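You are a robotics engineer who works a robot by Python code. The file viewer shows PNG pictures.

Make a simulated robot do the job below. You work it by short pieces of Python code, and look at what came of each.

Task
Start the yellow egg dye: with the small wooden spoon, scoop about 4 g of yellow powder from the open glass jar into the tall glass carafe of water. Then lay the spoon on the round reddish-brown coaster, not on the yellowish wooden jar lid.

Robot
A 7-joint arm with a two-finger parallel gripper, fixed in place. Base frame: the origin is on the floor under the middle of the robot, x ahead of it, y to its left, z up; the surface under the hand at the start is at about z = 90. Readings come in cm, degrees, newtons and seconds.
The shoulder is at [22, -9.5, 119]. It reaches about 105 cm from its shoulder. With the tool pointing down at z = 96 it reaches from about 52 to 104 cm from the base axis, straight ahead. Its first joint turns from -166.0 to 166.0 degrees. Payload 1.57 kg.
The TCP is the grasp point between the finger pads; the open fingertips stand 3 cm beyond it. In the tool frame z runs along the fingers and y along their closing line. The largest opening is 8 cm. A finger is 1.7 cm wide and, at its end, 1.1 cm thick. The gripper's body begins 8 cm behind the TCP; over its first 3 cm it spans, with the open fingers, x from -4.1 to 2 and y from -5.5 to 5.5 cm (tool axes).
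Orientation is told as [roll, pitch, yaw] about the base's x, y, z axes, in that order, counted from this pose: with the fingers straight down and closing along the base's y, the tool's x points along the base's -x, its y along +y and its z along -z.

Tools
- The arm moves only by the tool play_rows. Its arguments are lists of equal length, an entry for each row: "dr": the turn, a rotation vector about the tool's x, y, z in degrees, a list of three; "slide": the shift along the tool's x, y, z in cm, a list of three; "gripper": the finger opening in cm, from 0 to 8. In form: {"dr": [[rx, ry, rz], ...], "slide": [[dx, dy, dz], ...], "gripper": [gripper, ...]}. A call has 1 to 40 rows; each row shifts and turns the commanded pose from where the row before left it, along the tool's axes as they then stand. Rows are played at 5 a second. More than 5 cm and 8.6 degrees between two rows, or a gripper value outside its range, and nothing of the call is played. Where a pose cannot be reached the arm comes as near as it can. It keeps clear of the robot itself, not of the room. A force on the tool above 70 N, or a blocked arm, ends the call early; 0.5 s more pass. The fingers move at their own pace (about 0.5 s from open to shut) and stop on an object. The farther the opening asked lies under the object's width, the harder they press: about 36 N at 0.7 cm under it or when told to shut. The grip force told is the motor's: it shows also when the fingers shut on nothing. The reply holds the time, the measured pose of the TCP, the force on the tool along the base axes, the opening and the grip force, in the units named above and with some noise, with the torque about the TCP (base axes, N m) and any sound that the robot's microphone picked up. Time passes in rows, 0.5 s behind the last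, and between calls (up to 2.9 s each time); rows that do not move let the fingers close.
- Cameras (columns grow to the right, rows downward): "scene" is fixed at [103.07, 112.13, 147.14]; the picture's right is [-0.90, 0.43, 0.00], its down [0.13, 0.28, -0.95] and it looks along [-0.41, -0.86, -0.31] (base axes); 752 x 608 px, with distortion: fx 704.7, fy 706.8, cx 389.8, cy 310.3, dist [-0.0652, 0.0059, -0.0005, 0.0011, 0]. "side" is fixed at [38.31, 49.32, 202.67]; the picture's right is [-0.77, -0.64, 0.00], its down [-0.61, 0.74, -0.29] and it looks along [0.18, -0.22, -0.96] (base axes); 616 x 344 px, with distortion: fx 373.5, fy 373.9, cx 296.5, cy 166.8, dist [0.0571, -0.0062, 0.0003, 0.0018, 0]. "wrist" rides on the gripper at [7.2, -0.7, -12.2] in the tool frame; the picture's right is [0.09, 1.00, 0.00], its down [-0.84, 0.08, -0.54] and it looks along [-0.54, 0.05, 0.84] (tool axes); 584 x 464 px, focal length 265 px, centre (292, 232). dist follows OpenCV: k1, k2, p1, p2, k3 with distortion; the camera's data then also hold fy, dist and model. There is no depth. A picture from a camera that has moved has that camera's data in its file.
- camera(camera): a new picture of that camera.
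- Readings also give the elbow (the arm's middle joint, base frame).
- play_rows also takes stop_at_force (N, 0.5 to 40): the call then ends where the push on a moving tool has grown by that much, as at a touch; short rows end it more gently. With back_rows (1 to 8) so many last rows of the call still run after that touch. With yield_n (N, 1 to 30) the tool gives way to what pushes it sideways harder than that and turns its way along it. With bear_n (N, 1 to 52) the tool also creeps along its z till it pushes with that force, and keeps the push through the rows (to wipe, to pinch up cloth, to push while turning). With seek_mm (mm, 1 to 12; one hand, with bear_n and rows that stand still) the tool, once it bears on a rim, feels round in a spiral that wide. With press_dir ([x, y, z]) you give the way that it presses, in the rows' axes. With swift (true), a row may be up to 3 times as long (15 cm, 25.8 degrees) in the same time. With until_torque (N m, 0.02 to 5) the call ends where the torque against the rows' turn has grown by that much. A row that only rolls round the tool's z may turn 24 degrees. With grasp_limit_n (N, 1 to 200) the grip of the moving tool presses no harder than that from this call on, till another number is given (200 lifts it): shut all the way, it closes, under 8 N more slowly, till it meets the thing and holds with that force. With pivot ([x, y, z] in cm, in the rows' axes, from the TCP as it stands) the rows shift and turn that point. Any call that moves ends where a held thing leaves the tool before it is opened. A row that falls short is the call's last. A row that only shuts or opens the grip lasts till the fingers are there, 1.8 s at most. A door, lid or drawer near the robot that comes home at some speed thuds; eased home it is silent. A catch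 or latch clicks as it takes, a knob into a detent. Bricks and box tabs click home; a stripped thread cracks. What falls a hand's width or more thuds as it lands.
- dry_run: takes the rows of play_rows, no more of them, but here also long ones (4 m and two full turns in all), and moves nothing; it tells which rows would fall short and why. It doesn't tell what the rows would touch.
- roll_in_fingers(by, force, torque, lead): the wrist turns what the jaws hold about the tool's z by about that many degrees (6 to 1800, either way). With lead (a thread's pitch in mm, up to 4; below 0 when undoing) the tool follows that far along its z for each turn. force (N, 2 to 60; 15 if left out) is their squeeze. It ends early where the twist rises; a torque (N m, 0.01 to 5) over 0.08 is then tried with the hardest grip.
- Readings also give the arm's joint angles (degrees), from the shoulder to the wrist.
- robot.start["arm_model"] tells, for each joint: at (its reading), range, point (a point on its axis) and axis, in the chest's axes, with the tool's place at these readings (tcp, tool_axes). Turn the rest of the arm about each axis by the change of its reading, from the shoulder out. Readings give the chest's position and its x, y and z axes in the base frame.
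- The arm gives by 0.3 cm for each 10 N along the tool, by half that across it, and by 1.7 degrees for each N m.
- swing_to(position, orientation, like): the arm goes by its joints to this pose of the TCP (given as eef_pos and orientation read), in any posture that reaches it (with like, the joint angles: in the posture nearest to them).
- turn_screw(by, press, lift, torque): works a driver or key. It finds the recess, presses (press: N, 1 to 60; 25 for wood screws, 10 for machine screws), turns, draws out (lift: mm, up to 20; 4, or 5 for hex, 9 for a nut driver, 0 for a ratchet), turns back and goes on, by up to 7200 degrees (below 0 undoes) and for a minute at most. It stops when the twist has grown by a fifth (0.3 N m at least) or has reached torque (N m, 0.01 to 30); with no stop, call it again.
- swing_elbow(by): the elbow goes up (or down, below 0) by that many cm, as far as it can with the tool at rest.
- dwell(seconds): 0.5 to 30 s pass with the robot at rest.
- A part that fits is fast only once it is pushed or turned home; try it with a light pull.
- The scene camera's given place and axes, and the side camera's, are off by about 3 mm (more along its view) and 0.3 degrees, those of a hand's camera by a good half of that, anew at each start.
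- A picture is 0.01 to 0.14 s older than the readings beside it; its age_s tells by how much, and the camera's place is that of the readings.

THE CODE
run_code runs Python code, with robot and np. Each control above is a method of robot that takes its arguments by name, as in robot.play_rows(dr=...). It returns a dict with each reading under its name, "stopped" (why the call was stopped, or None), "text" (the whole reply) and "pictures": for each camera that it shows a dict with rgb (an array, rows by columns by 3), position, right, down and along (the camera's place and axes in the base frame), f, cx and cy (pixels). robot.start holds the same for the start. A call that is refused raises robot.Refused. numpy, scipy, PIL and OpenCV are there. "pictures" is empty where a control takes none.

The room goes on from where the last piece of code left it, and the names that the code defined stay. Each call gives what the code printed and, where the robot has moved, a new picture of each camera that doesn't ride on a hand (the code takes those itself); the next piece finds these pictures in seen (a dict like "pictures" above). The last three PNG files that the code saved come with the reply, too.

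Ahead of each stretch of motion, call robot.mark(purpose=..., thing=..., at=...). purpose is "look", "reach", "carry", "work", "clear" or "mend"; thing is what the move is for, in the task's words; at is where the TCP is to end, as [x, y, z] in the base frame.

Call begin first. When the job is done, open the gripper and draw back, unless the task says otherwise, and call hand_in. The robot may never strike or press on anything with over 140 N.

Request:
begin()

```text
The code runs in /workdir/runs/start0.
clock: 0.0
eef_pos: [46.86, 19.39, 137.38]
orientation: [0.1, 0.0, -0.1]
contact_force: [-1.0, -0.3, 0.5]
moment: [0.0, -0.01, 0.01]
opening: 7.98
grip_force: 0.1
joint angles: [-43.9, -6.3, 5.1, 106.1, -28.5, 96.0, 19.8]
elbow: [21.2, -9.98, 162.36]
chest position: [22.06, 0.05, 118.95]
chest axes: [[1.0, 0.0, -0.0007], [0.0, 1.0, 0.0002], [0.0007, -0.0002, 1.0]]
at 0 s; pictures: scene, side
```

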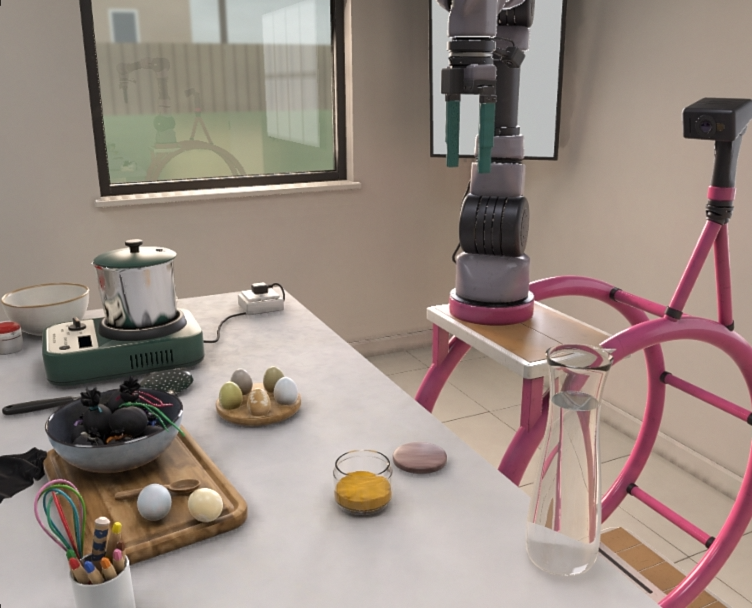

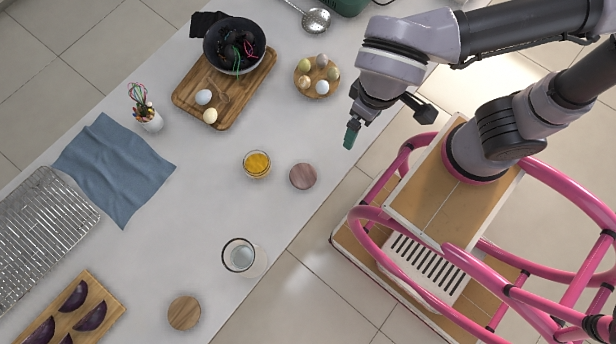

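```python
from PIL import Image
import cv2
print(robot.start.keys())
print(robot.start['arm_model'])
for k,v in robot.start['pictures'].items():
    print(k,{a:b for a,b in v.items() if a!='rgb'})
def crop(pic,x0,y0,x1,y1,s,name):
    im=Image.fromarray(pic['rgb'] if isinstance(pic,dict) else pic).crop((x0,y0,x1,y1)).resize((int((x1-x0)*s),int((y1-y0)*s)),Image.BICUBIC); im.save(name)
S0=robot.start['pictures']
crop(S0['scene'],80,440,260,560,6,'a.png')
crop(S0['side'],170,60,270,140,10,'b.png')
r=robot.camera(camera='wrist'); print(r['text']); W0=r['pictures']['wrist']
print({a:b for a,b in W0.items() if a!='rgb'})
crop(W0,0,0,584,464,2,'c.png')
```

```text
dict_keys(['stopped', 'text', 'clock', 'eef_pos', 'orientation', 'contact_force', 'moment', 'opening', 'grip_force', 'joint angles', 'elbow', 'chest position', 'chest axes', 'pictures', 'arm_model'])
{'at': [-43.89, -6.29, 5.08, 106.12, -28.51, 96.04, 19.76], 'range': [[-164.0, 164.0], [-84.0, 118.0], [-147.0, 147.0], [2.0, 147.0], [-164.0, 164.0], [-164.0, 164.0], [-172.0, 172.0]], 'point': [[-0.07, -9.48, -14.94], [-0.09, -9.48, 0.06], [-1.12, -10.46, 13.02], [-0.9, -9.73, 43.71], [7.52, -0.03, 45.59], [24.52, 19.41, 41.12], [24.53, 19.41, 34.12]], 'axis': [[0.0007, -0.0002, -1.0], [-0.6932, 0.7207, -0.0006], [-0.0796, -0.0757, 0.9939], [-0.7539, 0.6569, -0.0104], [0.6486, 0.7417, -0.1708], [-0.2925, 0.8148, -0.5005], [0.0008, -0.0001, -1.0]], 'slides': [False, False, False, False, False, False, False], 'tcp': [24.54, 19.41, 18.62], 'tool_axes': [[-1.0, -0.0001, -0.0008], [-0.0001, 1.0, -0.0001], [0.0008, -0.0001, -1.0]]}
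scene {'position': array([103.07, 112.13, 147.14]), 'right': array([-0.9048,  0.4259,  0.    ]), 'down': array([ 0.1303,  0.2767, -0.9521]), 'along': array([-0.4055, -0.8614, -0.3059]), 'f': 704.7, 'cx': 389.8, 'cy': 310.3, 'fy': 706.8, 'dist': array([-0.0652,  0.0059, -0.0005,  0.0011,  0.    ]), 'model': 'radial', 'age_s': 0.118}
wrist {'position': array([ 39.61,  18.67, 149.54]), 'right': array([-9.280e-02,  9.956e-01, -8.000e-04]), 'down': array([0.837 , 0.0784, 0.5416]), 'along': array([ 0.5393,  0.0496, -0.8406]), 'f': 265.1, 'cx': 292.0, 'cy': 232.0, 'age_s': 0.034}
side {'position': array([ 38.31,  49.32, 202.67]), 'right': array([-0.7722, -0.6354,  0.    ]), 'down': array([-0.608 ,  0.7389, -0.2905]), 'along': array([ 0.1846, -0.2243, -0.9569]), 'f': 373.5, 'cx': 296.5, 'cy': 166.8, 'fy': 373.9, 'dist': array([ 0.0571, -0.0062,  0.0003,  0.0018,  0.    ]), 'model': 'radial', 'age_s': 0.11}
taken
{'position': array([ 39.61,  18.67, 149.54]), 'right': array([-9.280e-02,  9.956e-01, -8.000e-04]), 'down': array([0.837 , 0.0784, 0.5416]), 'along': array([ 0.5393,  0.0496, -0.8406]), 'f': 265.1, 'cx': 292.0, 'cy': 232.0, 'age_s': 0.034}
at 0 s; pictures: a.png, b.png, c.png
```

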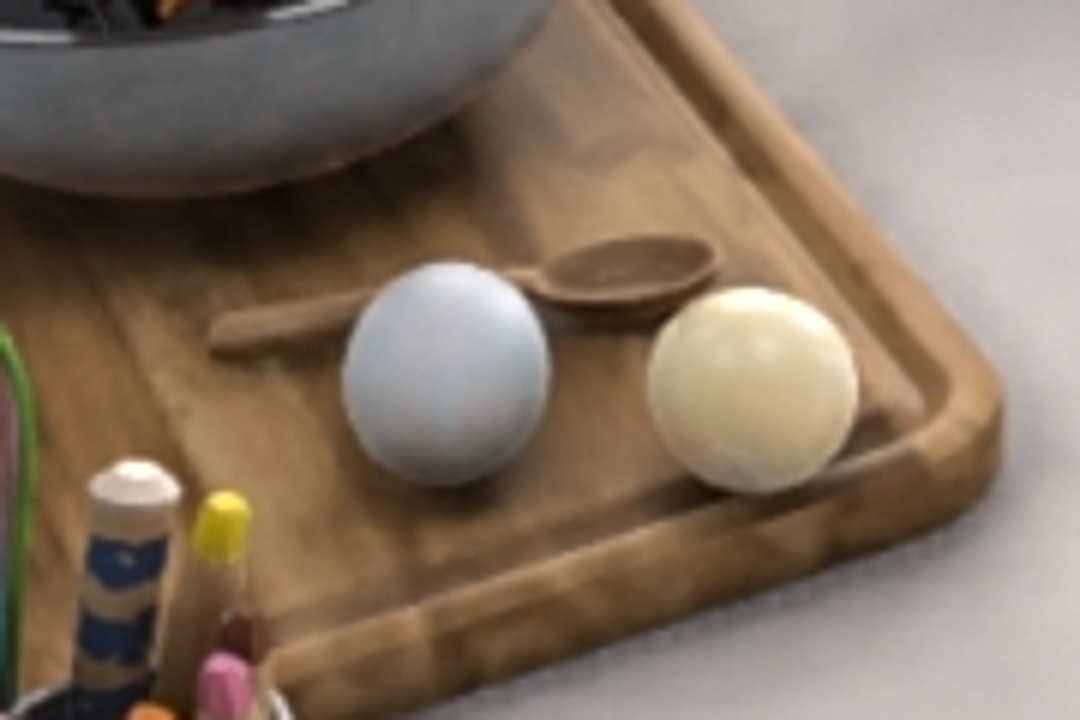

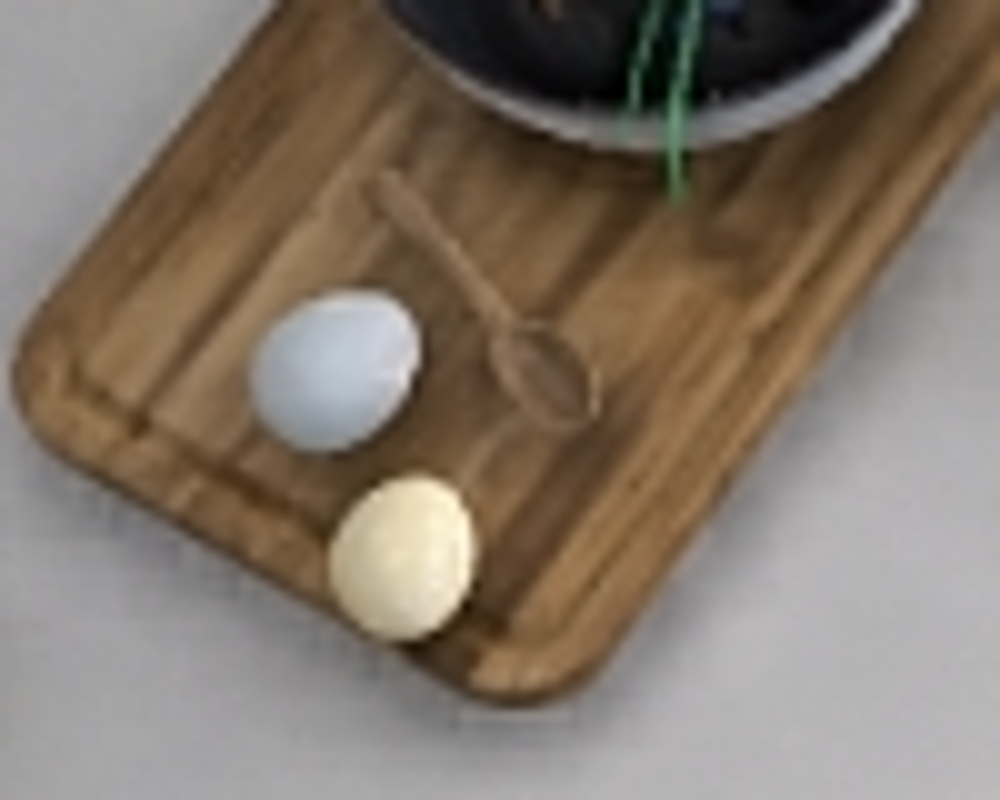

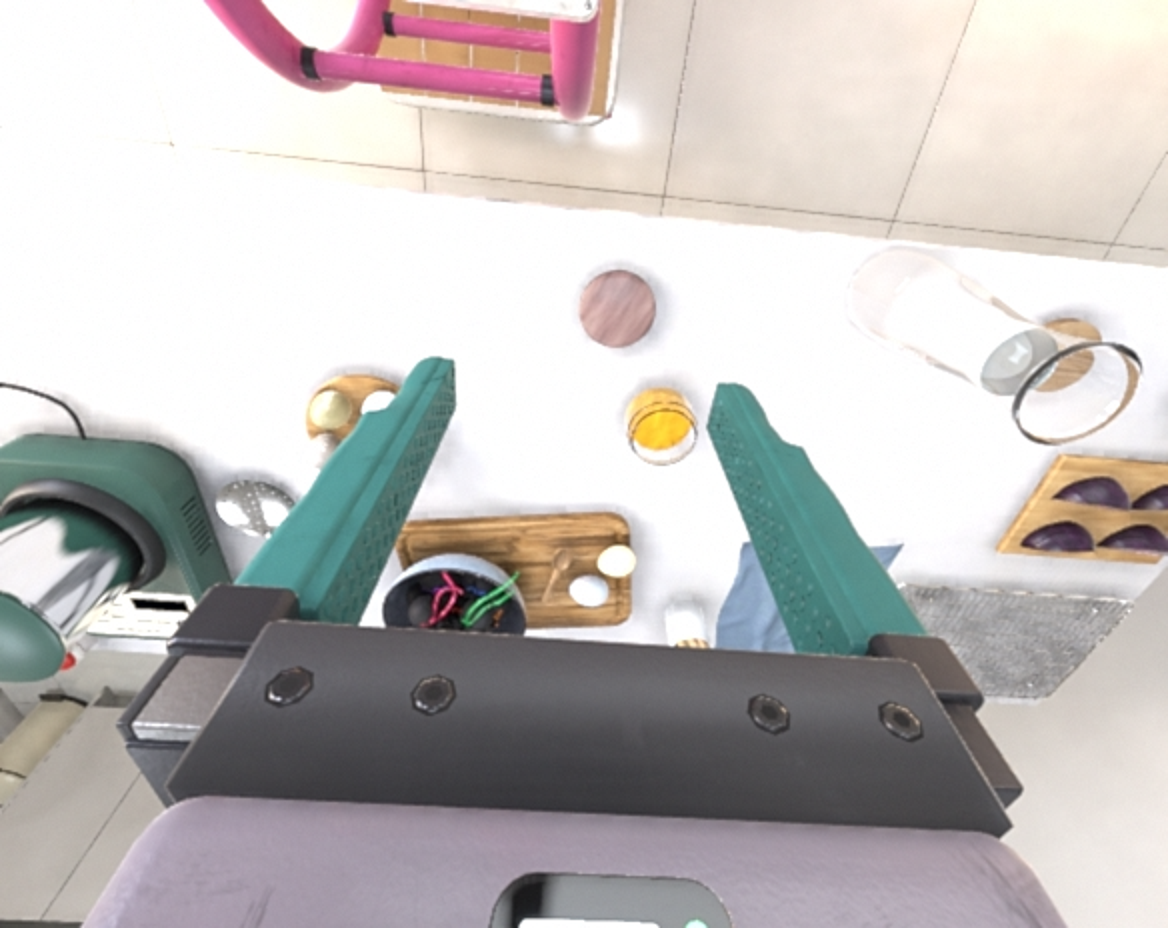

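```python
from scipy.spatial.transform import Rotation as Rot
from scipy.optimize import least_squares
def Kmat(p): return np.array([[p['f'],0,p['cx']],[0,p.get('fy',p['f']),p['cy']],[0,0,1.]])
def Rc(p): return np.array([p['right'],p['down'],p['along']],float)
def ray(p,u,v):
    d=np.array(p.get('dist',np.zeros(5)),float)
    n=cv2.undistortPoints(np.array([[[u,v]]],float),Kmat(p),d)[0,0]
    r=Rc(p).T@np.array([n[0],n[1],1]); return np.array(p['position'],float),r/np.linalg.norm(r)
def proj(p,X):
    X=np.atleast_2d(np.array(X,float)); c=(X-p['position'])@Rc(p).T
    d=np.array(p.get('dist',np.zeros(5)),float)
    return cv2.projectPoints(c,np.zeros(3),np.zeros(3),Kmat(p),d)[0][:,0]
def atz(p,u,v,z):
    o,r=ray(p,u,v); return o+r*(z-o[2])/r[2]
def tri(obs):
    A=np.zeros((3,3));b=np.zeros(3)
    for p,u,v in obs:
        o,r=ray(p,u,v); M=np.eye(3)-np.outer(r,r);A+=M;b+=M@o
    X=np.linalg.solve(A,b)
    return X.round(2),[np.round(proj(p,X)[0]-[u,v],1) for p,u,v in obs]
def avg(cam,n=8):
    ps=[robot.camera(camera=cam)['pictures'][cam] for i in range(n)]
    p=dict(ps[0]); p['rgb']=np.mean([q['rgb'].astype(float) for q in ps],0).round().astype(np.uint8); 
    for k in ['position','right','down','along']: p[k]=np.mean([q[k] for q in ps],0)
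    return p
sc=avg('scene');sd=avg('side');W0=avg('wrist')
print('handle end',tri([(sc,80+212/6-.5,440+325/6-.5),(sd,170+38.0-.5,60+17.8-.5),(W0,545/2-.5,602/2-.5)]))
print('bowl c',tri([(sc,80+627/6-.5,440+268/6-.5),(sd,170+54.5-.5,60+37.2-.5),(W0,563/2-.5,560/2-.5)]))
print('coaster',tri([(sc,420,455),(sd,303,176),(W0,618/2,308/2)]))
crop(sc,320,430,460,530,8,'a.png')
crop(sd,210,135,330,290,7,'b.png')
crop(sc,500,330,640,590,4,'c.png')
print(robot.camera(camera='wrist').keys())
```

```text
handle end (array([101.86,  18.28,  92.47]), [array([0.1, 0.5]), array([ 0.3, -0. ]), array([0.1, 0.3])])
bowl c (array([92.55, 20.32, 92.92]), [array([-0.5, -0. ]), array([0.2, 0.6]), array([-0.2,  0.4])])
coaster (array([56.38, 24.07, 90.99]), [array([-0.4,  0.1]), array([ 0.2, -0.2]), array([ 0.5, -0.1])])
dict_keys(['stopped', 'text', 'taken', 'pictures'])
at 0 s; pictures: a.png, b.png, c.png
```

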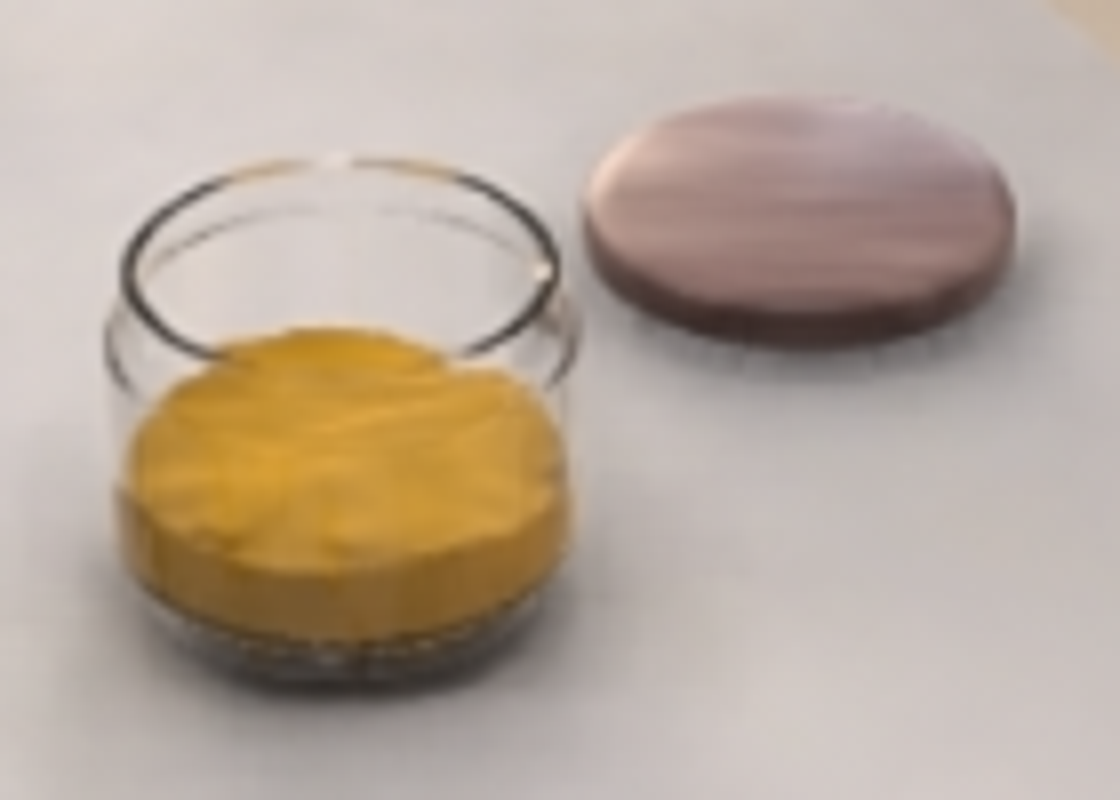

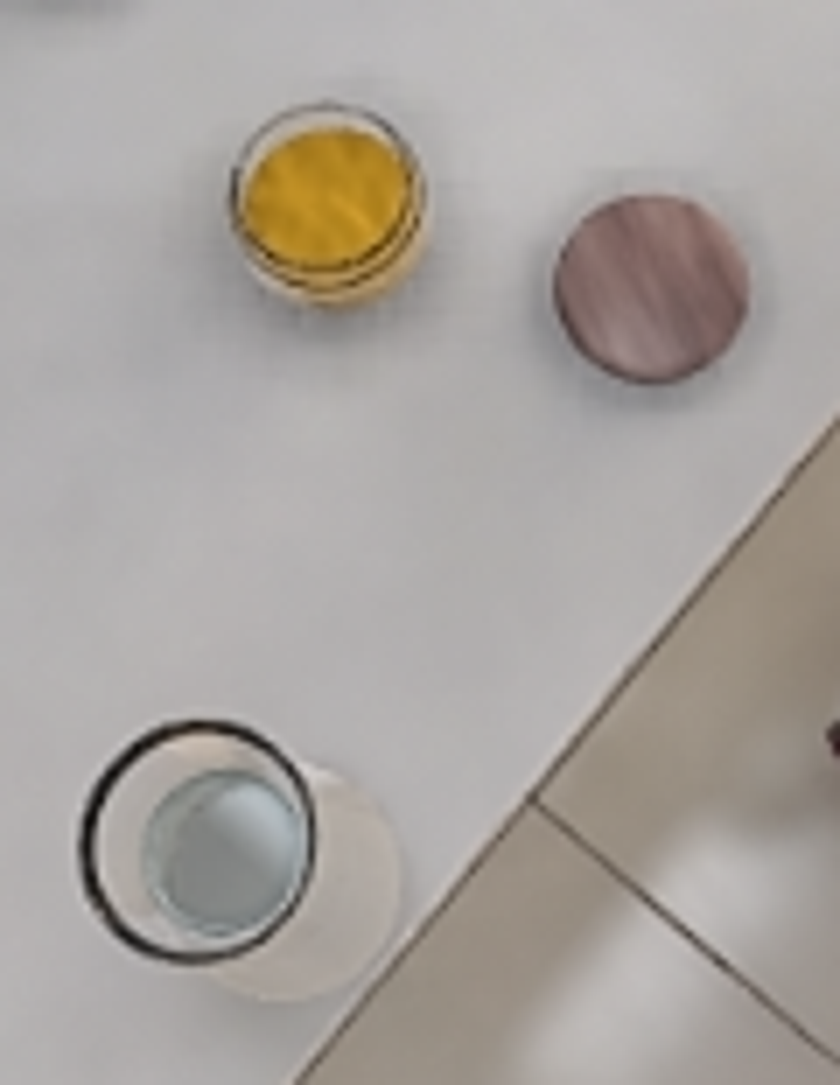

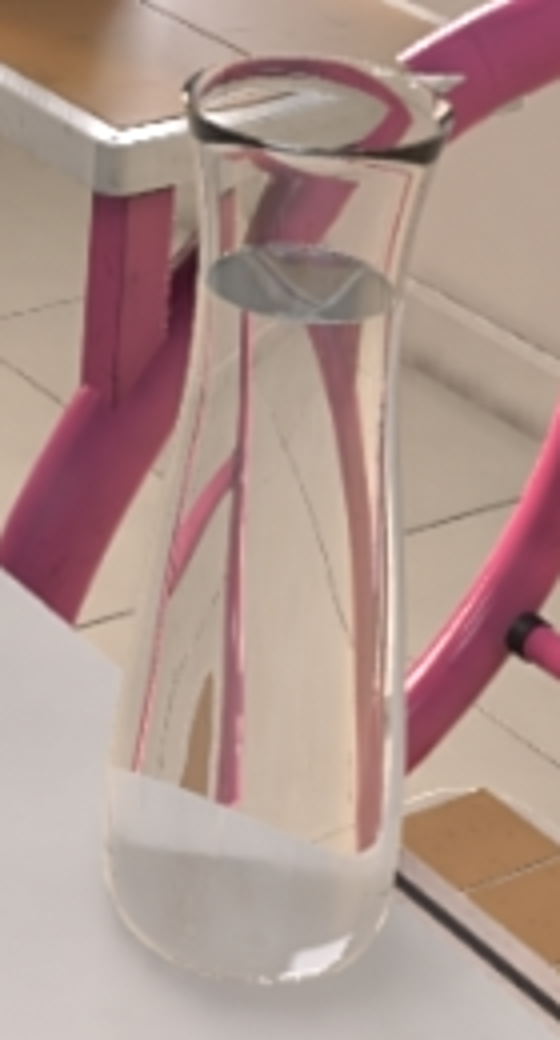

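```python
def circ(c,r,n=360):
    t=np.linspace(0,2*np.pi,n);return np.c_[c[0]+r*np.cos(t),c[1]+r*np.sin(t),np.full(n,c[2])]
def fitc(obs,x0):
    def f(x):
        out=[]
        for p,pts in obs:
            q=proj(p,circ(x[:3],x[3],3000))
            for pt in pts: out.append(np.min(np.linalg.norm(q-pt,axis=1)))
        return out
    s=least_squares(f,x0,diff_step=1e-4);return s.x.round(2),np.round(s.fun,1)
def cv(pts,x0,y0,s): return np.array(pts,float)/s+[x0-.5,y0-.5]
jar=fitc([(sc,cv([(126,275),(555,270),(340,161),(200,349),(480,347),(180,198),(500,199)],320,430,8)),(sd,cv([(235,190),(325,103),(413,190),(320,271)],210,135,7))],[68,29,96,3.8]);print('jar rim',jar)
print('jar powder',fitc([(sc,cv([(128,470),(566,465),(340,573),(200,545),(480,543)],320,430,8)),(sd,cv([(245,200),(330,127),(275,148),(390,150)],210,135,7))],[68,29,93,3.8]))
print('carafe',fitc([(sc,cv([(188,100),(447,120),(320,60),(320,156)],500,330,4)),(sd,cv([(85,850),(200,724),(312,840),(195,960)],210,135,7)),(W0,cv([(1015,415),(1138,365),(1095,343),(1050,442)],0,0,2))],[53,52,117,3.8]))
print('water',fitc([(sc,cv([(207,275),(392,290),(300,243),(300,323)],500,330,4)),(sd,cv([(142,850),(225,768),(305,850),(222,937)],210,135,7))],[53,52,112,3]))
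print('coaster',fitc([(sc,cv([(587,210),(1015,210),(800,95),(800,316)],320,430,8)),(sd,cv([(556,290),(750,290),(652,193),(652,380)],210,135,7)),(W0,cv([(580,308),(656,308),(618,270),(618,347)],0,0,2))],[56,24,91,3.8]))
def overlay(p,curves,box,s,name):
    x0,y0,x1,y1=box
    im=np.array(Image.fromarray(p['rgb']).crop(box).resize((int((x1-x0)*s),int((y1-y0)*s)),Image.BICUBIC))
    cols=[(255,0,0),(0,200,0),(0,0,255),(255,0,255),(0,200,200),(255,128,0)]
    for i,c in enumerate(curves):
        q=(proj(p,c)+.5-[x0,y0])*s
        if len(q)==1: cv2.circle(im,tuple(int(a) for a in q[0]),4,cols[i%6],1)
        else: cv2.polylines(im,[np.round(q).astype(np.int32)],False,cols[i%6],1,cv2.LINE_AA)
    Image.fromarray(im).save(name)
j=jar[0]
cs=[circ(j[:3],j[3]),circ([j[0],j[1],90],3.6),circ([j[0],j[1],91],4.1),circ([j[0],j[1],92.5],4.1)]
overlay(sc,cs,(320,430,420,530),9,'a.png');overlay(W0,cs,(300,180,360,240),14,'b.png')
crop(W0,240,250,330,320,12,'c.png')
```

```text
jar rim (array([69.19, 30.85, 96.34,  3.76]), array([0. , 0.5, 0.2, 0.4, 0.1, 0. , 0.5, 0.3, 0.6, 0. , 0.6]))
jar powder (array([69.16, 30.97, 92.73,  4.  ]), array([0.6, 0. , 0.3, 0.1, 0.1, 0.1, 0.6, 0.5, 0.1]))
carafe (array([ 51.64,  53.01, 117.17,   3.68]), array([3.3, 3.6, 2.8, 1.6, 1.5, 0.2, 2.2, 0.1, 2.7, 3. , 0.5, 0.4]))
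water (array([ 51.67,  53.46, 112.09,   2.7 ]), array([1. , 0.2, 0.3, 0.6, 0.4, 1.3, 0.1, 0.9]))
coaster (array([56.45, 23.98, 91.05,  4.27]), array([0.6, 0.6, 0.4, 0.5, 0.6, 0.4, 0.2, 0.1, 0.3, 0.9, 0.4, 0.2]))
at 0 s; pictures: a.png, b.png, c.png
```

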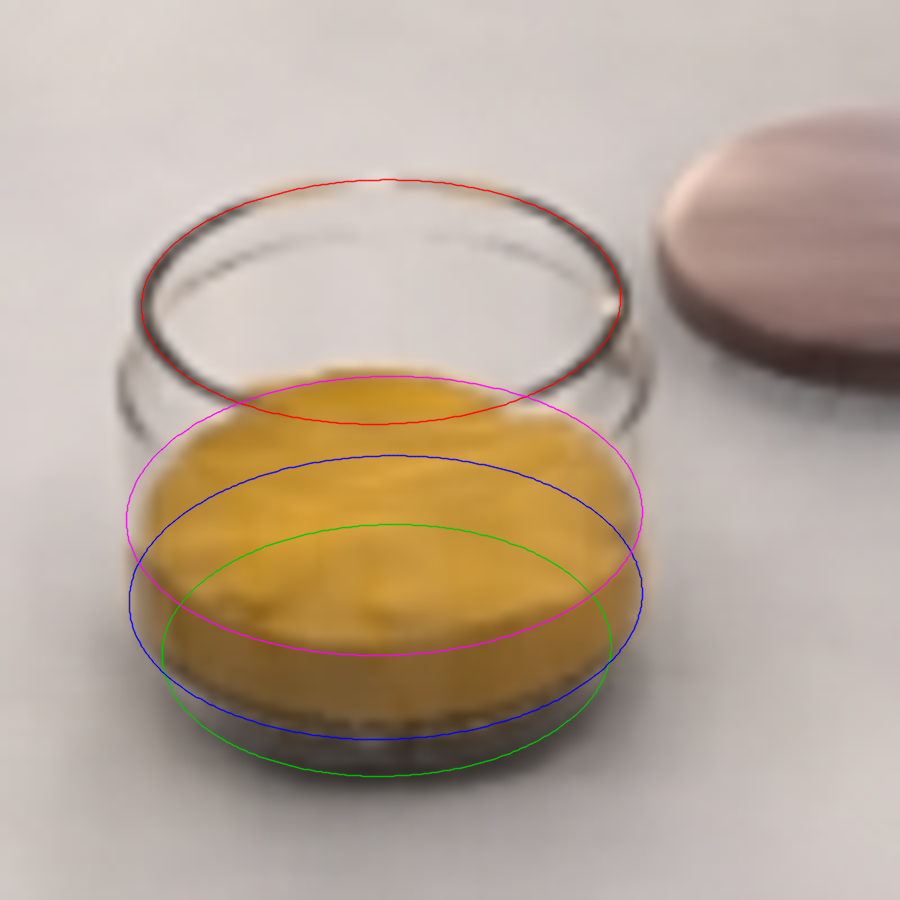

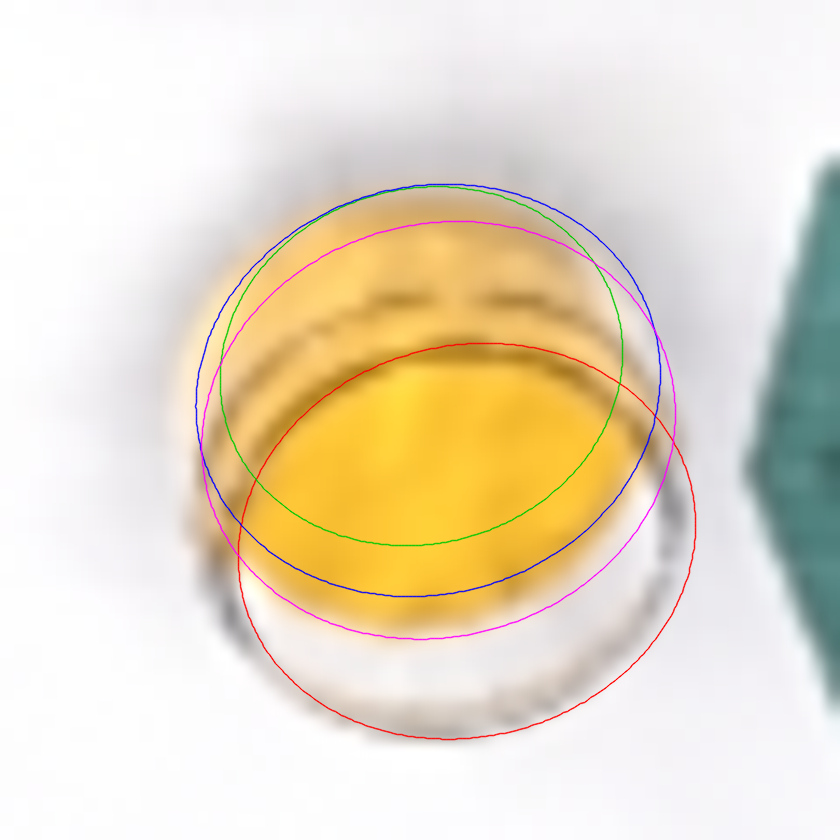

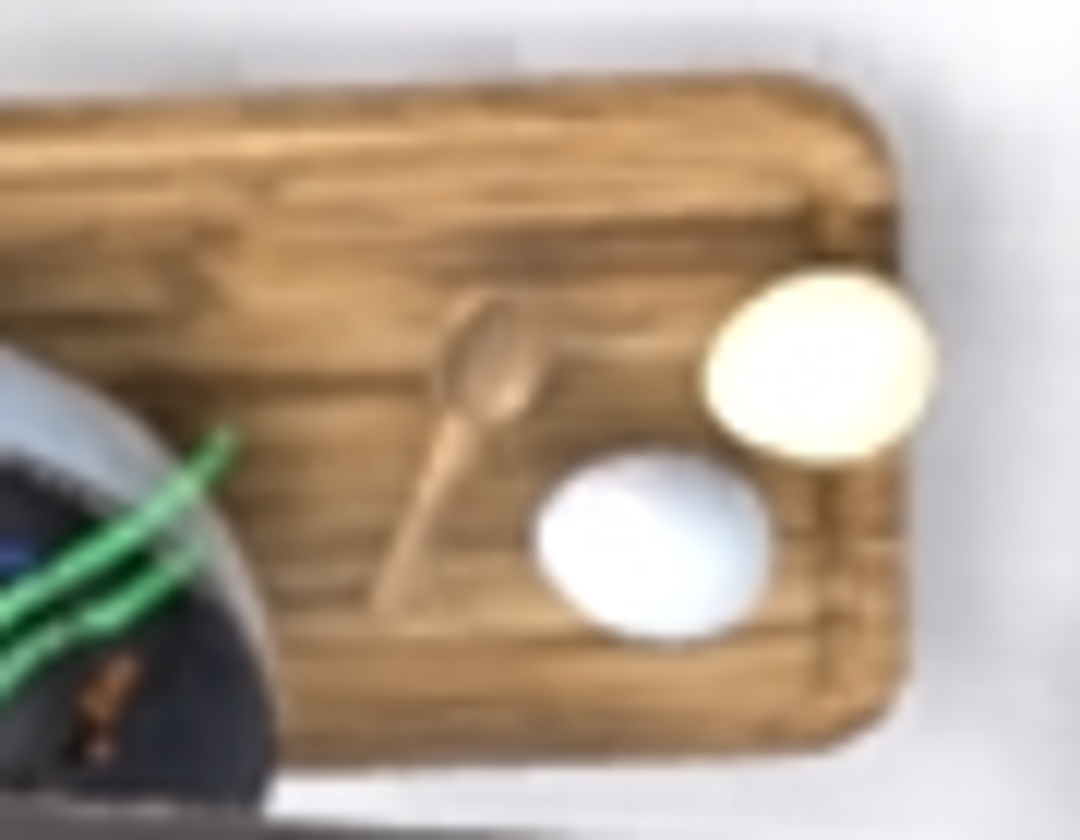

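```python
R0=np.diag([-1.,1,-1])
def Rof(rpy): return Rot.from_euler('xyz',rpy,degrees=True).as_matrix()@R0
def rpyof(R): return Rot.from_matrix(R@R0.T).as_euler('xyz',degrees=True)
am=robot.start['arm_model'];chest=np.array(robot.start['chest position']);CA=np.array(robot.start['chest axes']).T
def fk(q):
    T=np.eye(4);pts=[]
    for i in range(7):
        a=np.array(am['axis'][i]);a/=np.linalg.norm(a);p=np.array(am['point'][i])
        pts.append(chest+CA@(T[:3,:3]@p+T[:3,3]))
        R=Rot.from_rotvec(a*np.radians(q[i]-am['at'][i])).as_matrix();M=np.eye(4);M[:3,:3]=R;M[:3,3]=p-R@p;T=T@M
    return chest+CA@(T[:3,:3]@am['tcp']+T[:3,3]),CA@T[:3,:3]@np.array(am['tool_axes']).T,np.array(pts)
print(fk(am['at']))
cur=[np.array(robot.start['eef_pos'],float),Rof(robot.start['orientation'])]
def rows_from(poses,start=None):
    p,R=start if start is not None else cur
    dr=[];sl=[];g=[]
    for P,Q,G in poses:
        sl.append((R.T@(P-p)).tolist());dr.append(Rot.from_matrix(R.T@Q).as_rotvec(degrees=True).tolist());g.append(float(G));p,R=P,Q
    return dict(dr=dr,slide=sl,gripper=g)
hend=np.array([101.86,18.28,92.47]);bc=np.array([92.55,20.32,92.92])
u=(hend-bc);u[2]=0;u/=np.linalg.norm(u);yaw=np.degrees(np.arctan2(u[1],u[0]));print(yaw)
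for lean in [0,5,10,15]:
  for d in [1.5,2.5]:
    R=Rof([0,-lean,yaw]);tip=hend-u*d;tip[2]=92.1;P=tip-3*R[:,2]
    r=robot.dry_run(**rows_from([(P+[0,0,8]-u*3,R,3),(P,R,3)]));print(lean,d,P.round(1),r['text'])
print(r.keys())
print('egg',tri([(sc,80+447/6-.5,440+372/6-.5),(sd,170+33.6-.5,60+37-.5),(W0,240+652/12-.5,250+545/12-.5)]))
print('egg2',tri([(sc,80+753/6-.5,440+390/6-.5),(sd,170+40.2-.5,60+55.8-.5),(W0,240+820/12-.5,250+367/12-.5)]))
print('green',tri([(sc,185,434),(sd,170+67.6-.5,60+20-.5),(W0,240+228/12-.5,250+435/12-.5)]))
print('bowl',fitc([(sc,np.array([(45,428),(183,408),(115,446)])),(sd,np.array([(203,44),(266,46),(234,16),(236,74)]))],[100,5,99,8]))
crop(sc,20,360,260,608,4,'a.png');crop(sd,110,0,350,150,5,'b.png');crop(sc,420,0,560,190,5,'c.png')
```

```text
(array([ 46.613034,  19.456276, 137.556704]), array([[-1.00000056e+00, -1.00070000e-04,  1.00000000e-04],
       [-9.98400000e-05,  1.00000002e+00,  1.00000000e-04],
       [-1.00020000e-04,  1.00070000e-04, -1.00000058e+00]]), array([[ 2.19795420e+01, -9.42701200e+00,  1.04008153e+02],
       [ 2.19700420e+01, -9.43001200e+00,  1.19008167e+02],
       [ 2.09491140e+01, -1.04126040e+01,  1.31968692e+02],
       [ 2.11905970e+01, -9.68874200e+00,  1.62658684e+02],
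       [ 2.96119130e+01,  1.08820000e-02,  1.64534730e+02],
       [ 4.66087840e+01,  1.94517760e+01,  1.60056718e+02],
       [ 4.66138840e+01,  1.94531760e+01,  1.53056711e+02]]))
-12.359274771874027
0 1.5 [100.4  18.6  95.1] would fall short: row 2 (row 2: the arm is stretched; short by 1.8 cm and 0.0 degrees; no clear posture reaches the last pose from here; it does with the tool turned by [16.0, -25.0, 0.0] degrees about the base axes)
0 2.5 [99.4 18.8 95.1] every row is in reach
5 1.5 [100.1  18.7  95.1] every row is in reach
5 2.5 [99.2 18.9 95.1] every row is in reach
10 1.5 [99.9 18.7 95.1] every row is in reach
10 2.5 [98.9 18.9 95.1] every row is in reach
15 1.5 [99.6 18.8 95. ] every row is in reach
15 2.5 [98.7 19.  95. ] every row is in reach
dict_keys(['stopped', 'text', 'every row is in reach', 'pictures'])
egg (array([97.3 , 24.64, 93.86]), [array([-1.1, -0.1]), array([0.5, 0.2]), array([0.3, 0.1])])
egg2 (array([91.14, 28.07, 93.8 ]), [array([-1.5, -0.1]), array([0.7, 0.3]), array([0.5, 0.2])])
green (array([90.96, 14.44, 97.72]), [array([-0.7,  0.3]), array([0.7, 0.5]), array([0.1, 0.7])])
bowl (array([99.9 ,  5.83, 98.72, 10.23]), array([0. , 0.5, 0.3, 0.6, 0.2, 0.7, 1.8]))
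at 0 s; pictures: scene, side, a.png, b.png, c.png
```

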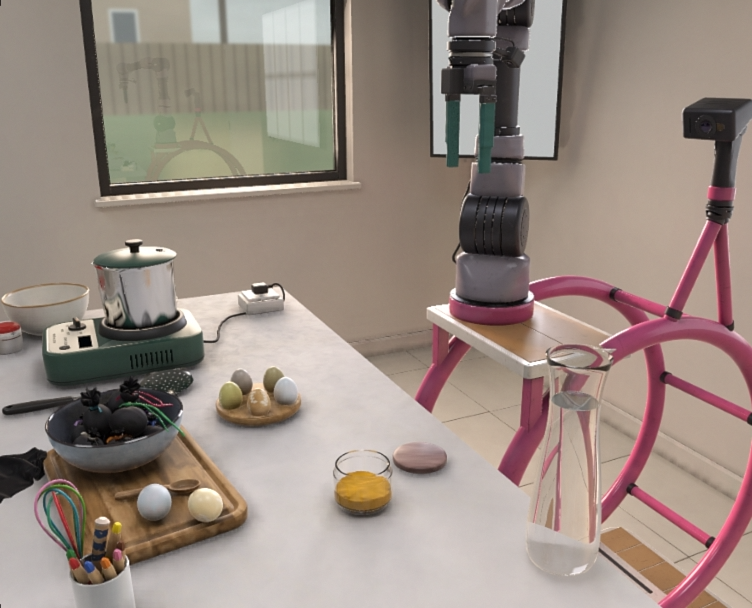

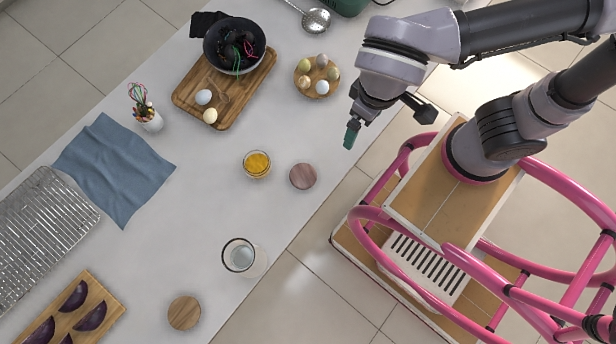

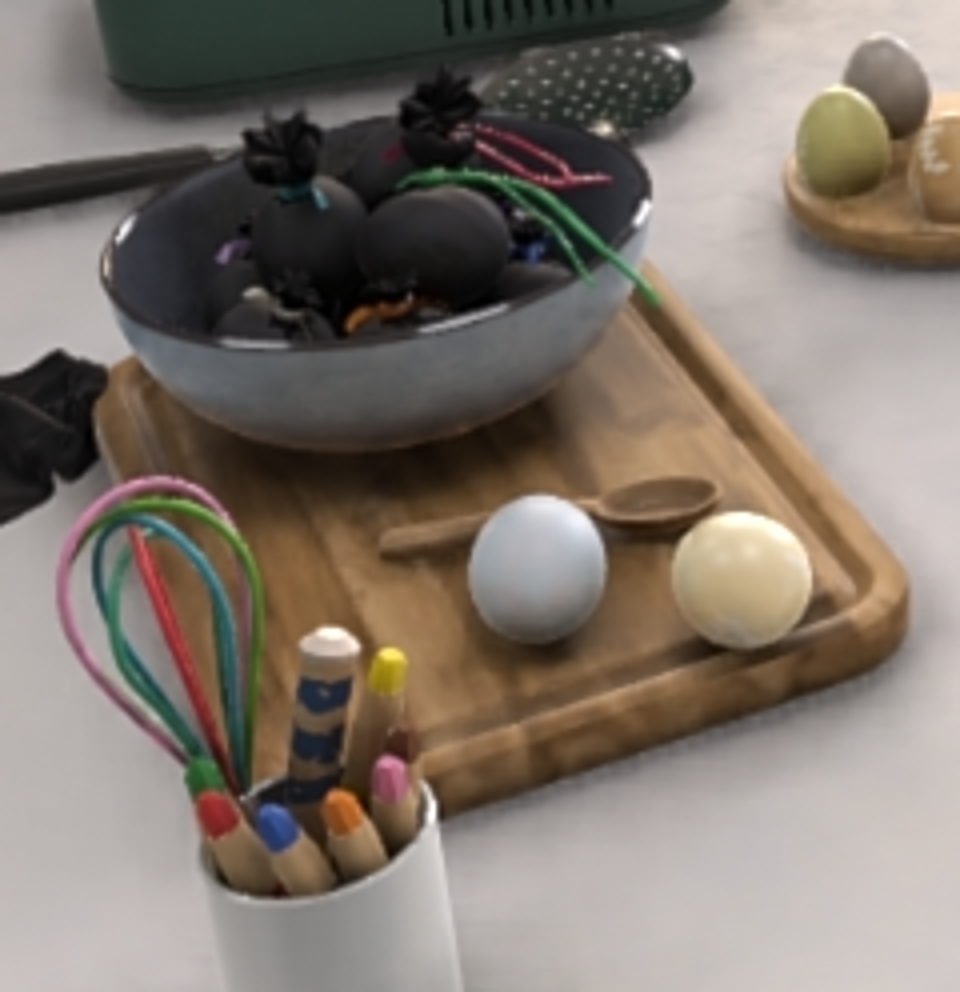

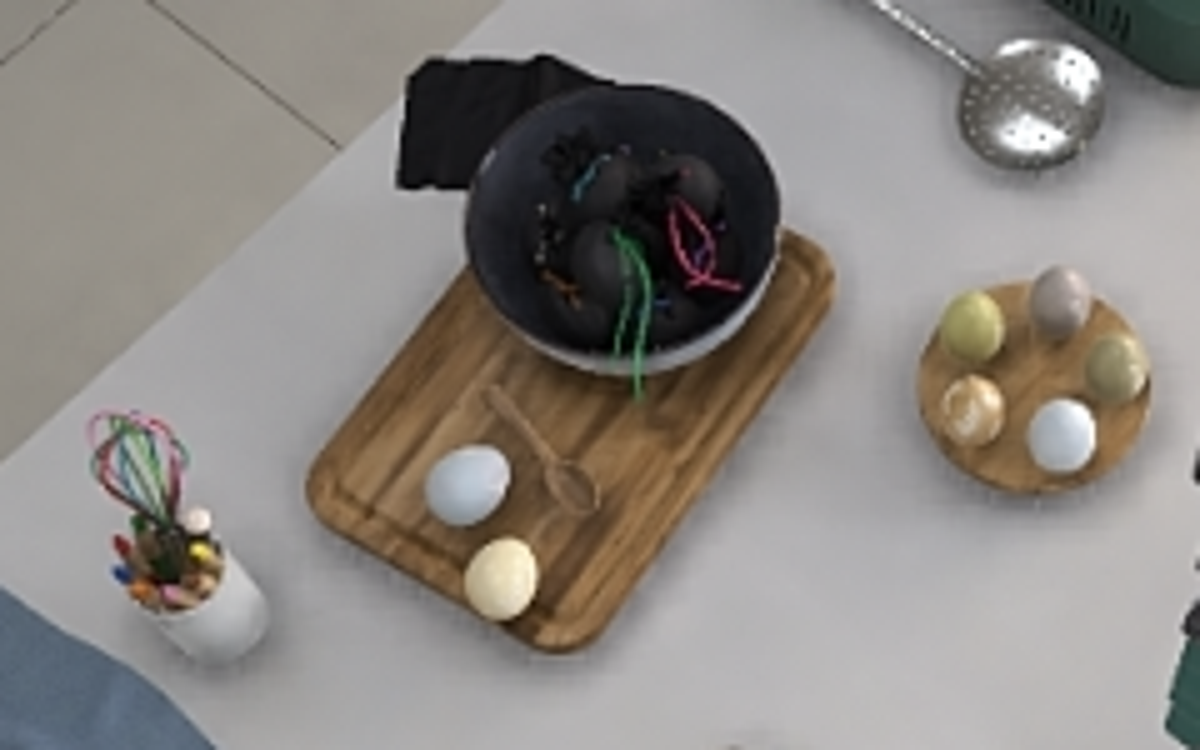

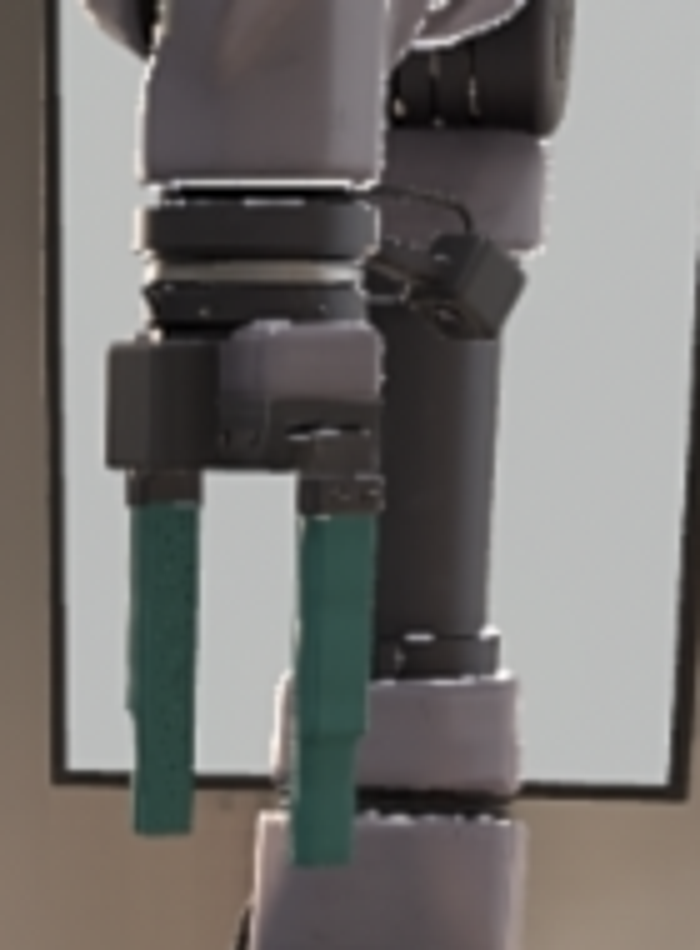

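```python
bw=fitc([(sc,cv([(101,272),(150,330),(260,349),(420,340),(540,305),(620,255),(652,195),(600,135),(160,195)],20,360,4)),(sd,cv([(466,230),(500,140),(630,85),(740,130),(780,215),(740,310),(600,358),(510,320)],110,0,5))],[100,5,99,10]);print(bw)
b=bw[0]
overlay(W0,[circ(b[:3],b[3]),np.array([hend,bc])],(180,250,330,330),7,'a.png')
overlay(sc,[circ(b[:3],b[3]),np.array([hend,bc])],(20,360,260,608),4,'b.png')
p,R=cur
def finger(p,R,op,sgn,th=[1.1,1.1,1.8,1.8],zs=[3,-0.7,-0.7,-7],x=0.85):
    pts=[[x,sgn*op/2,-7],[x,sgn*op/2,3]]+[[x,sgn*(op/2+t),z] for t,z in zip(th,zs)]
    return p+np.array(pts)@R.T
overlay(W0,[finger(p,R,8,1),finger(p,R,8,-1),finger(p,R,8,1,x=-.85),finger(p,R,8,-1,x=-.85)],(60,160,520,360),3,'c.png')
```

```text
(array([99.97,  5.84, 98.77, 10.16]), array([0.2, 0.1, 0.8, 0.4, 1. , 0.6, 0. , 0.5, 0.3, 0.3, 0.1, 0.1, 0.6,
       0.4, 0.5, 0.7, 0.7]))
at 0 s; pictures: a.png, b.png, c.png
```

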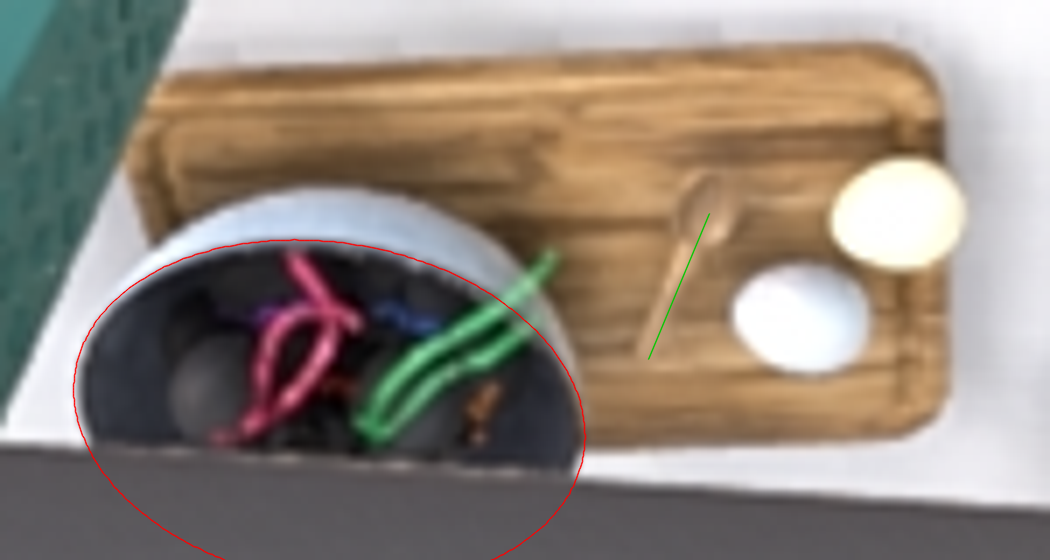

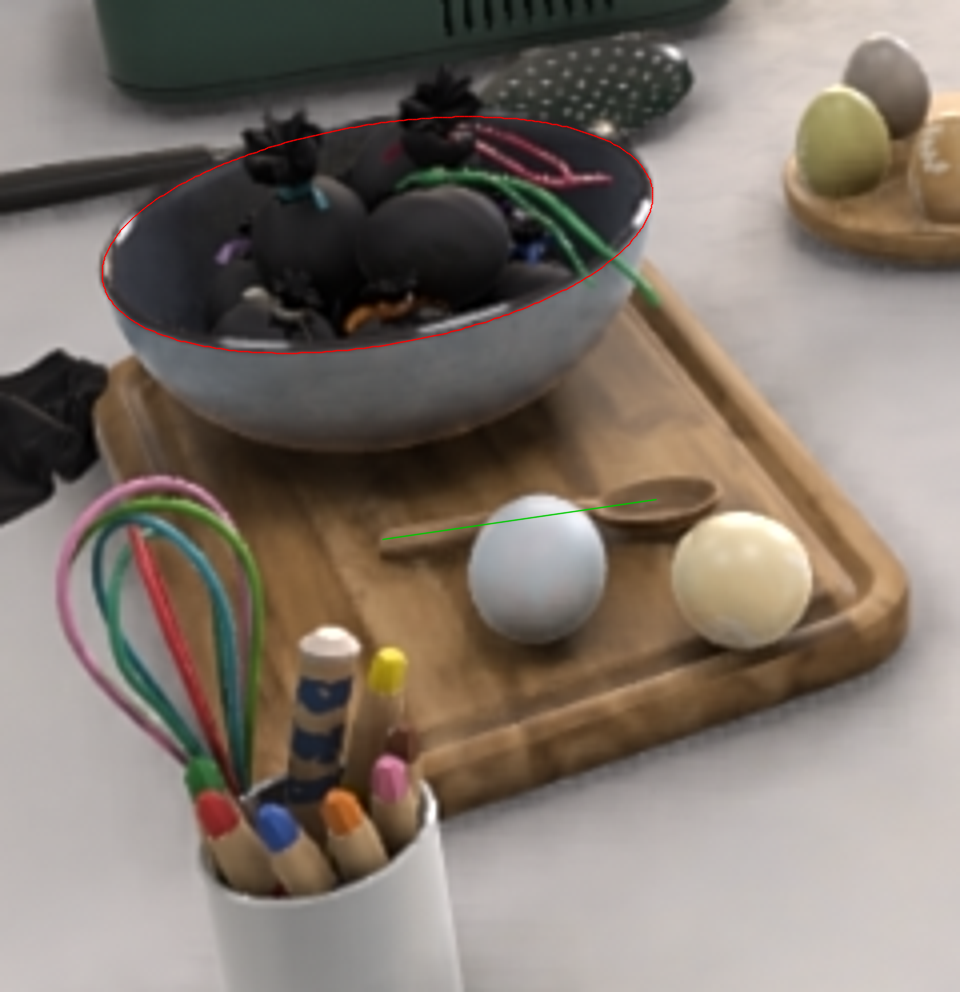

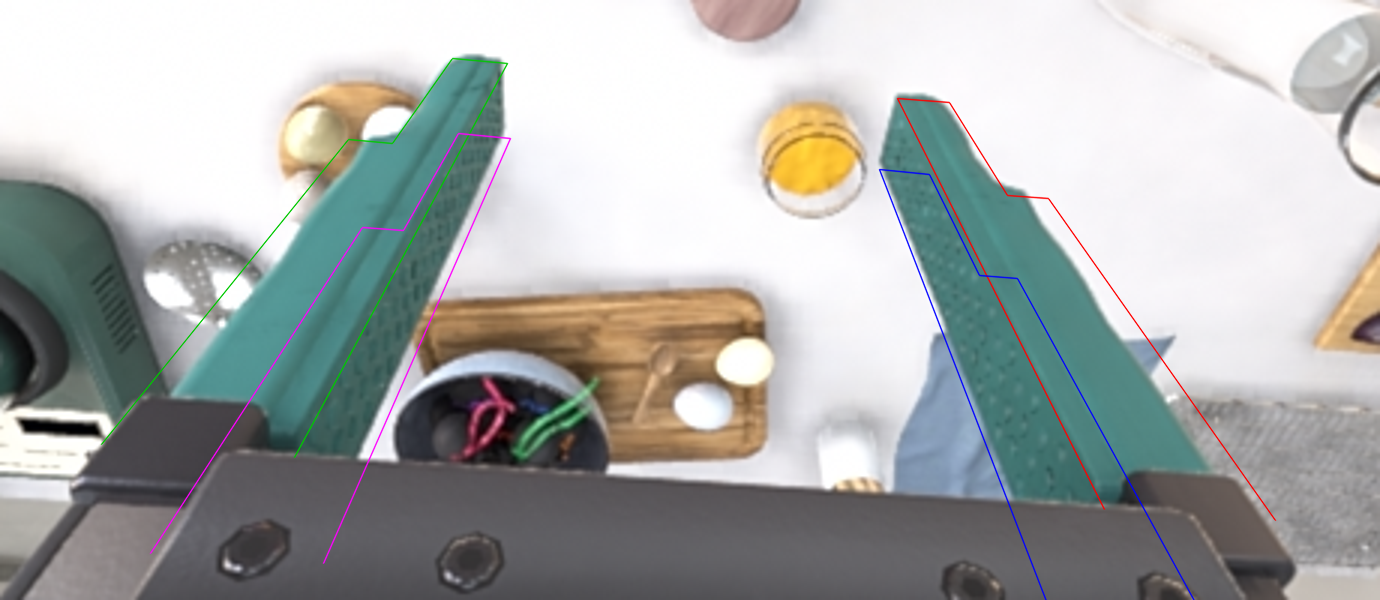

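```python
from scipy.spatial.transform import Slerp
from scipy.interpolate import CubicSpline, PchipInterpolator
def ease(n):
    t=np.arange(1,n+1)/n; return t*t*(3-2*t)
def bez(pts,t):
    pts=[np.array(p,float) for p in pts]
    while len(pts)>1: pts=[a*(1-t)+b*t for a,b in zip(pts[:-1],pts[1:])]
    return pts[0]
def path(ctrl,R1,g0,g1,n,start=None):
    p,R=start if start is not None else cur
    s=Slerp([0,1],Rot.from_matrix([R,R1]))
    return [(bez([p]+list(ctrl),t),s(t).as_matrix(),g0+(g1-g0)*t) for t in ease(n)]
log=[]
def play(poses,**kw):
    global last
    r=robot.play_rows(**rows_from(poses),**kw);last=r
    if r['stopped'] is None: cur[:]=[poses[-1][0].copy(),poses[-1][1].copy()]
    else: cur[:]=[np.array(r['eef_pos'],float),Rof(r['orientation'])]
    log.append((r,poses[-1]))
    print(r['text']);print('cmd',poses[-1][0].round(2),rpyof(poses[-1][1]).round(1),'stopped',r['stopped'])
    return r
Rg=Rof([-5,-4,yaw]);tip=hend-u*1.6;tip[2]=92.1;Pg=tip-3*Rg[:,2]
Ppre=Pg-Rg[:,2]*8.5+[0,0.3,0]
poses=path([Ppre+[-12,1.5,12],Ppre],Rg,8,2.2,24)
print(Ppre,robot.dry_run(**rows_from(poses+[(Pg,Rg,2)]))['text'])
if robot.dry_run(**rows_from(poses))['every row is in reach'] is not False:
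    robot.mark(purpose='reach',thing='small wooden spoon',at=Pg.tolist())
    play(poses)
    W1=avg('wrist');crop(W1,0,0,584,464,2,'a.png')
```

```text
[ 99.73098564  20.07257855 103.52833221] would fall short: row 23, 24, 25 (row 23: the arm is stretched; short by 0.6 cm and 0.0 degrees; no clear posture reaches the last pose from here; it does with the tool turned by [16.0, -25.0, 3.0] degrees about the base axes)
Traceback (most recent call last):
  File "code6", line 27, in <module>
    if robot.dry_run(**rows_from(poses))['every row is in reach'] is not False:
       ~~~~~~~~~~~~~~~~~~~~~~~~~~~~~~~~~^^^^^^^^^^^^^^^^^^^^^^^^^
KeyError: 'every row is in reach'
at 0 s; pictures: scene, side
```

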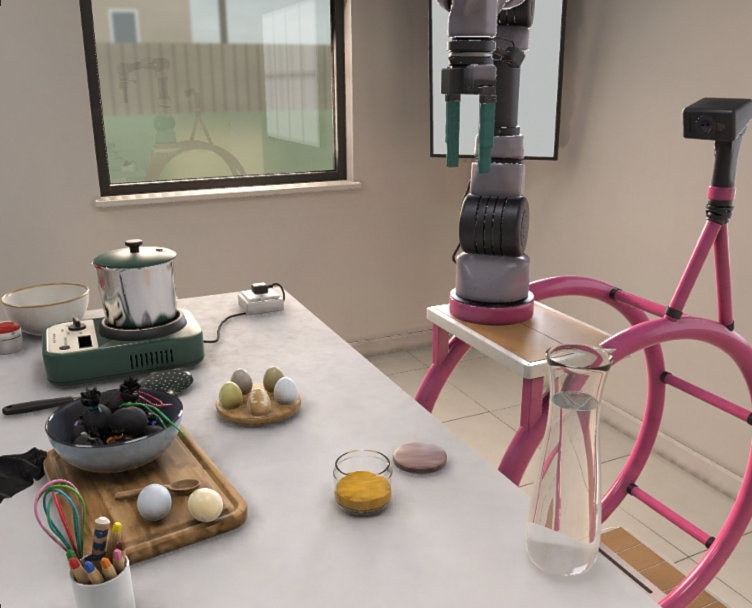

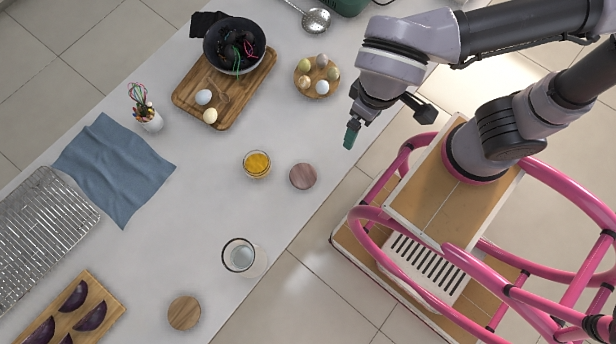

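```python
def ok(poses):
    t=robot.dry_run(**rows_from(poses))['text']
    if not t.startswith('every'): print(t)
    return t.startswith('every')
sh=np.array([21.97,-9.43,119])
for lean in [5,6,7,8,10]:
    Rg=Rof([-5,-lean,yaw]);tip=hend-u*1.7;tip[2]=92.1;Pg=tip-3*Rg[:,2]
    Ppre=Pg-Rg[:,2]*8.5+[-0.5,0.3,0]
    print(lean,np.linalg.norm(Pg-22.5*Rg[:,2]-sh),np.linalg.norm(Ppre-22.5*Rg[:,2]-sh),ok(path([Ppre+[-12,1.5,12],Ppre],Rg,8,2.2,24)+[(Pg,Rg,2)]))
for yw in [-12,10,30]:
    seq=[(Ppre,Rg,2),(np.array([76,31,106.]),Rof([0,-55,yw]),1),(np.array([72,31,101.]),Rof([0,-68,yw]),1),(np.array([76,31,104.]),Rof([0,-12,yw]),1),(np.array([59,55,123.]),Rof([0,-12,yw+15]),1),(np.array([52,53,127.]),Rof([0,-95,yw+15]),1)]
    print(yw,ok(seq))
```

```text
5 82.49192738783218 82.22943894014638 True
6 82.128314475788 81.74668346272587 True
7 81.76631282564111 81.26538369602275 True
8 81.40605493506226 80.78571357423074 True
10 80.69130650036399 79.83197142474936 True
-12 True
10 True
30 True
at 0 s; pictures: scene, side
```

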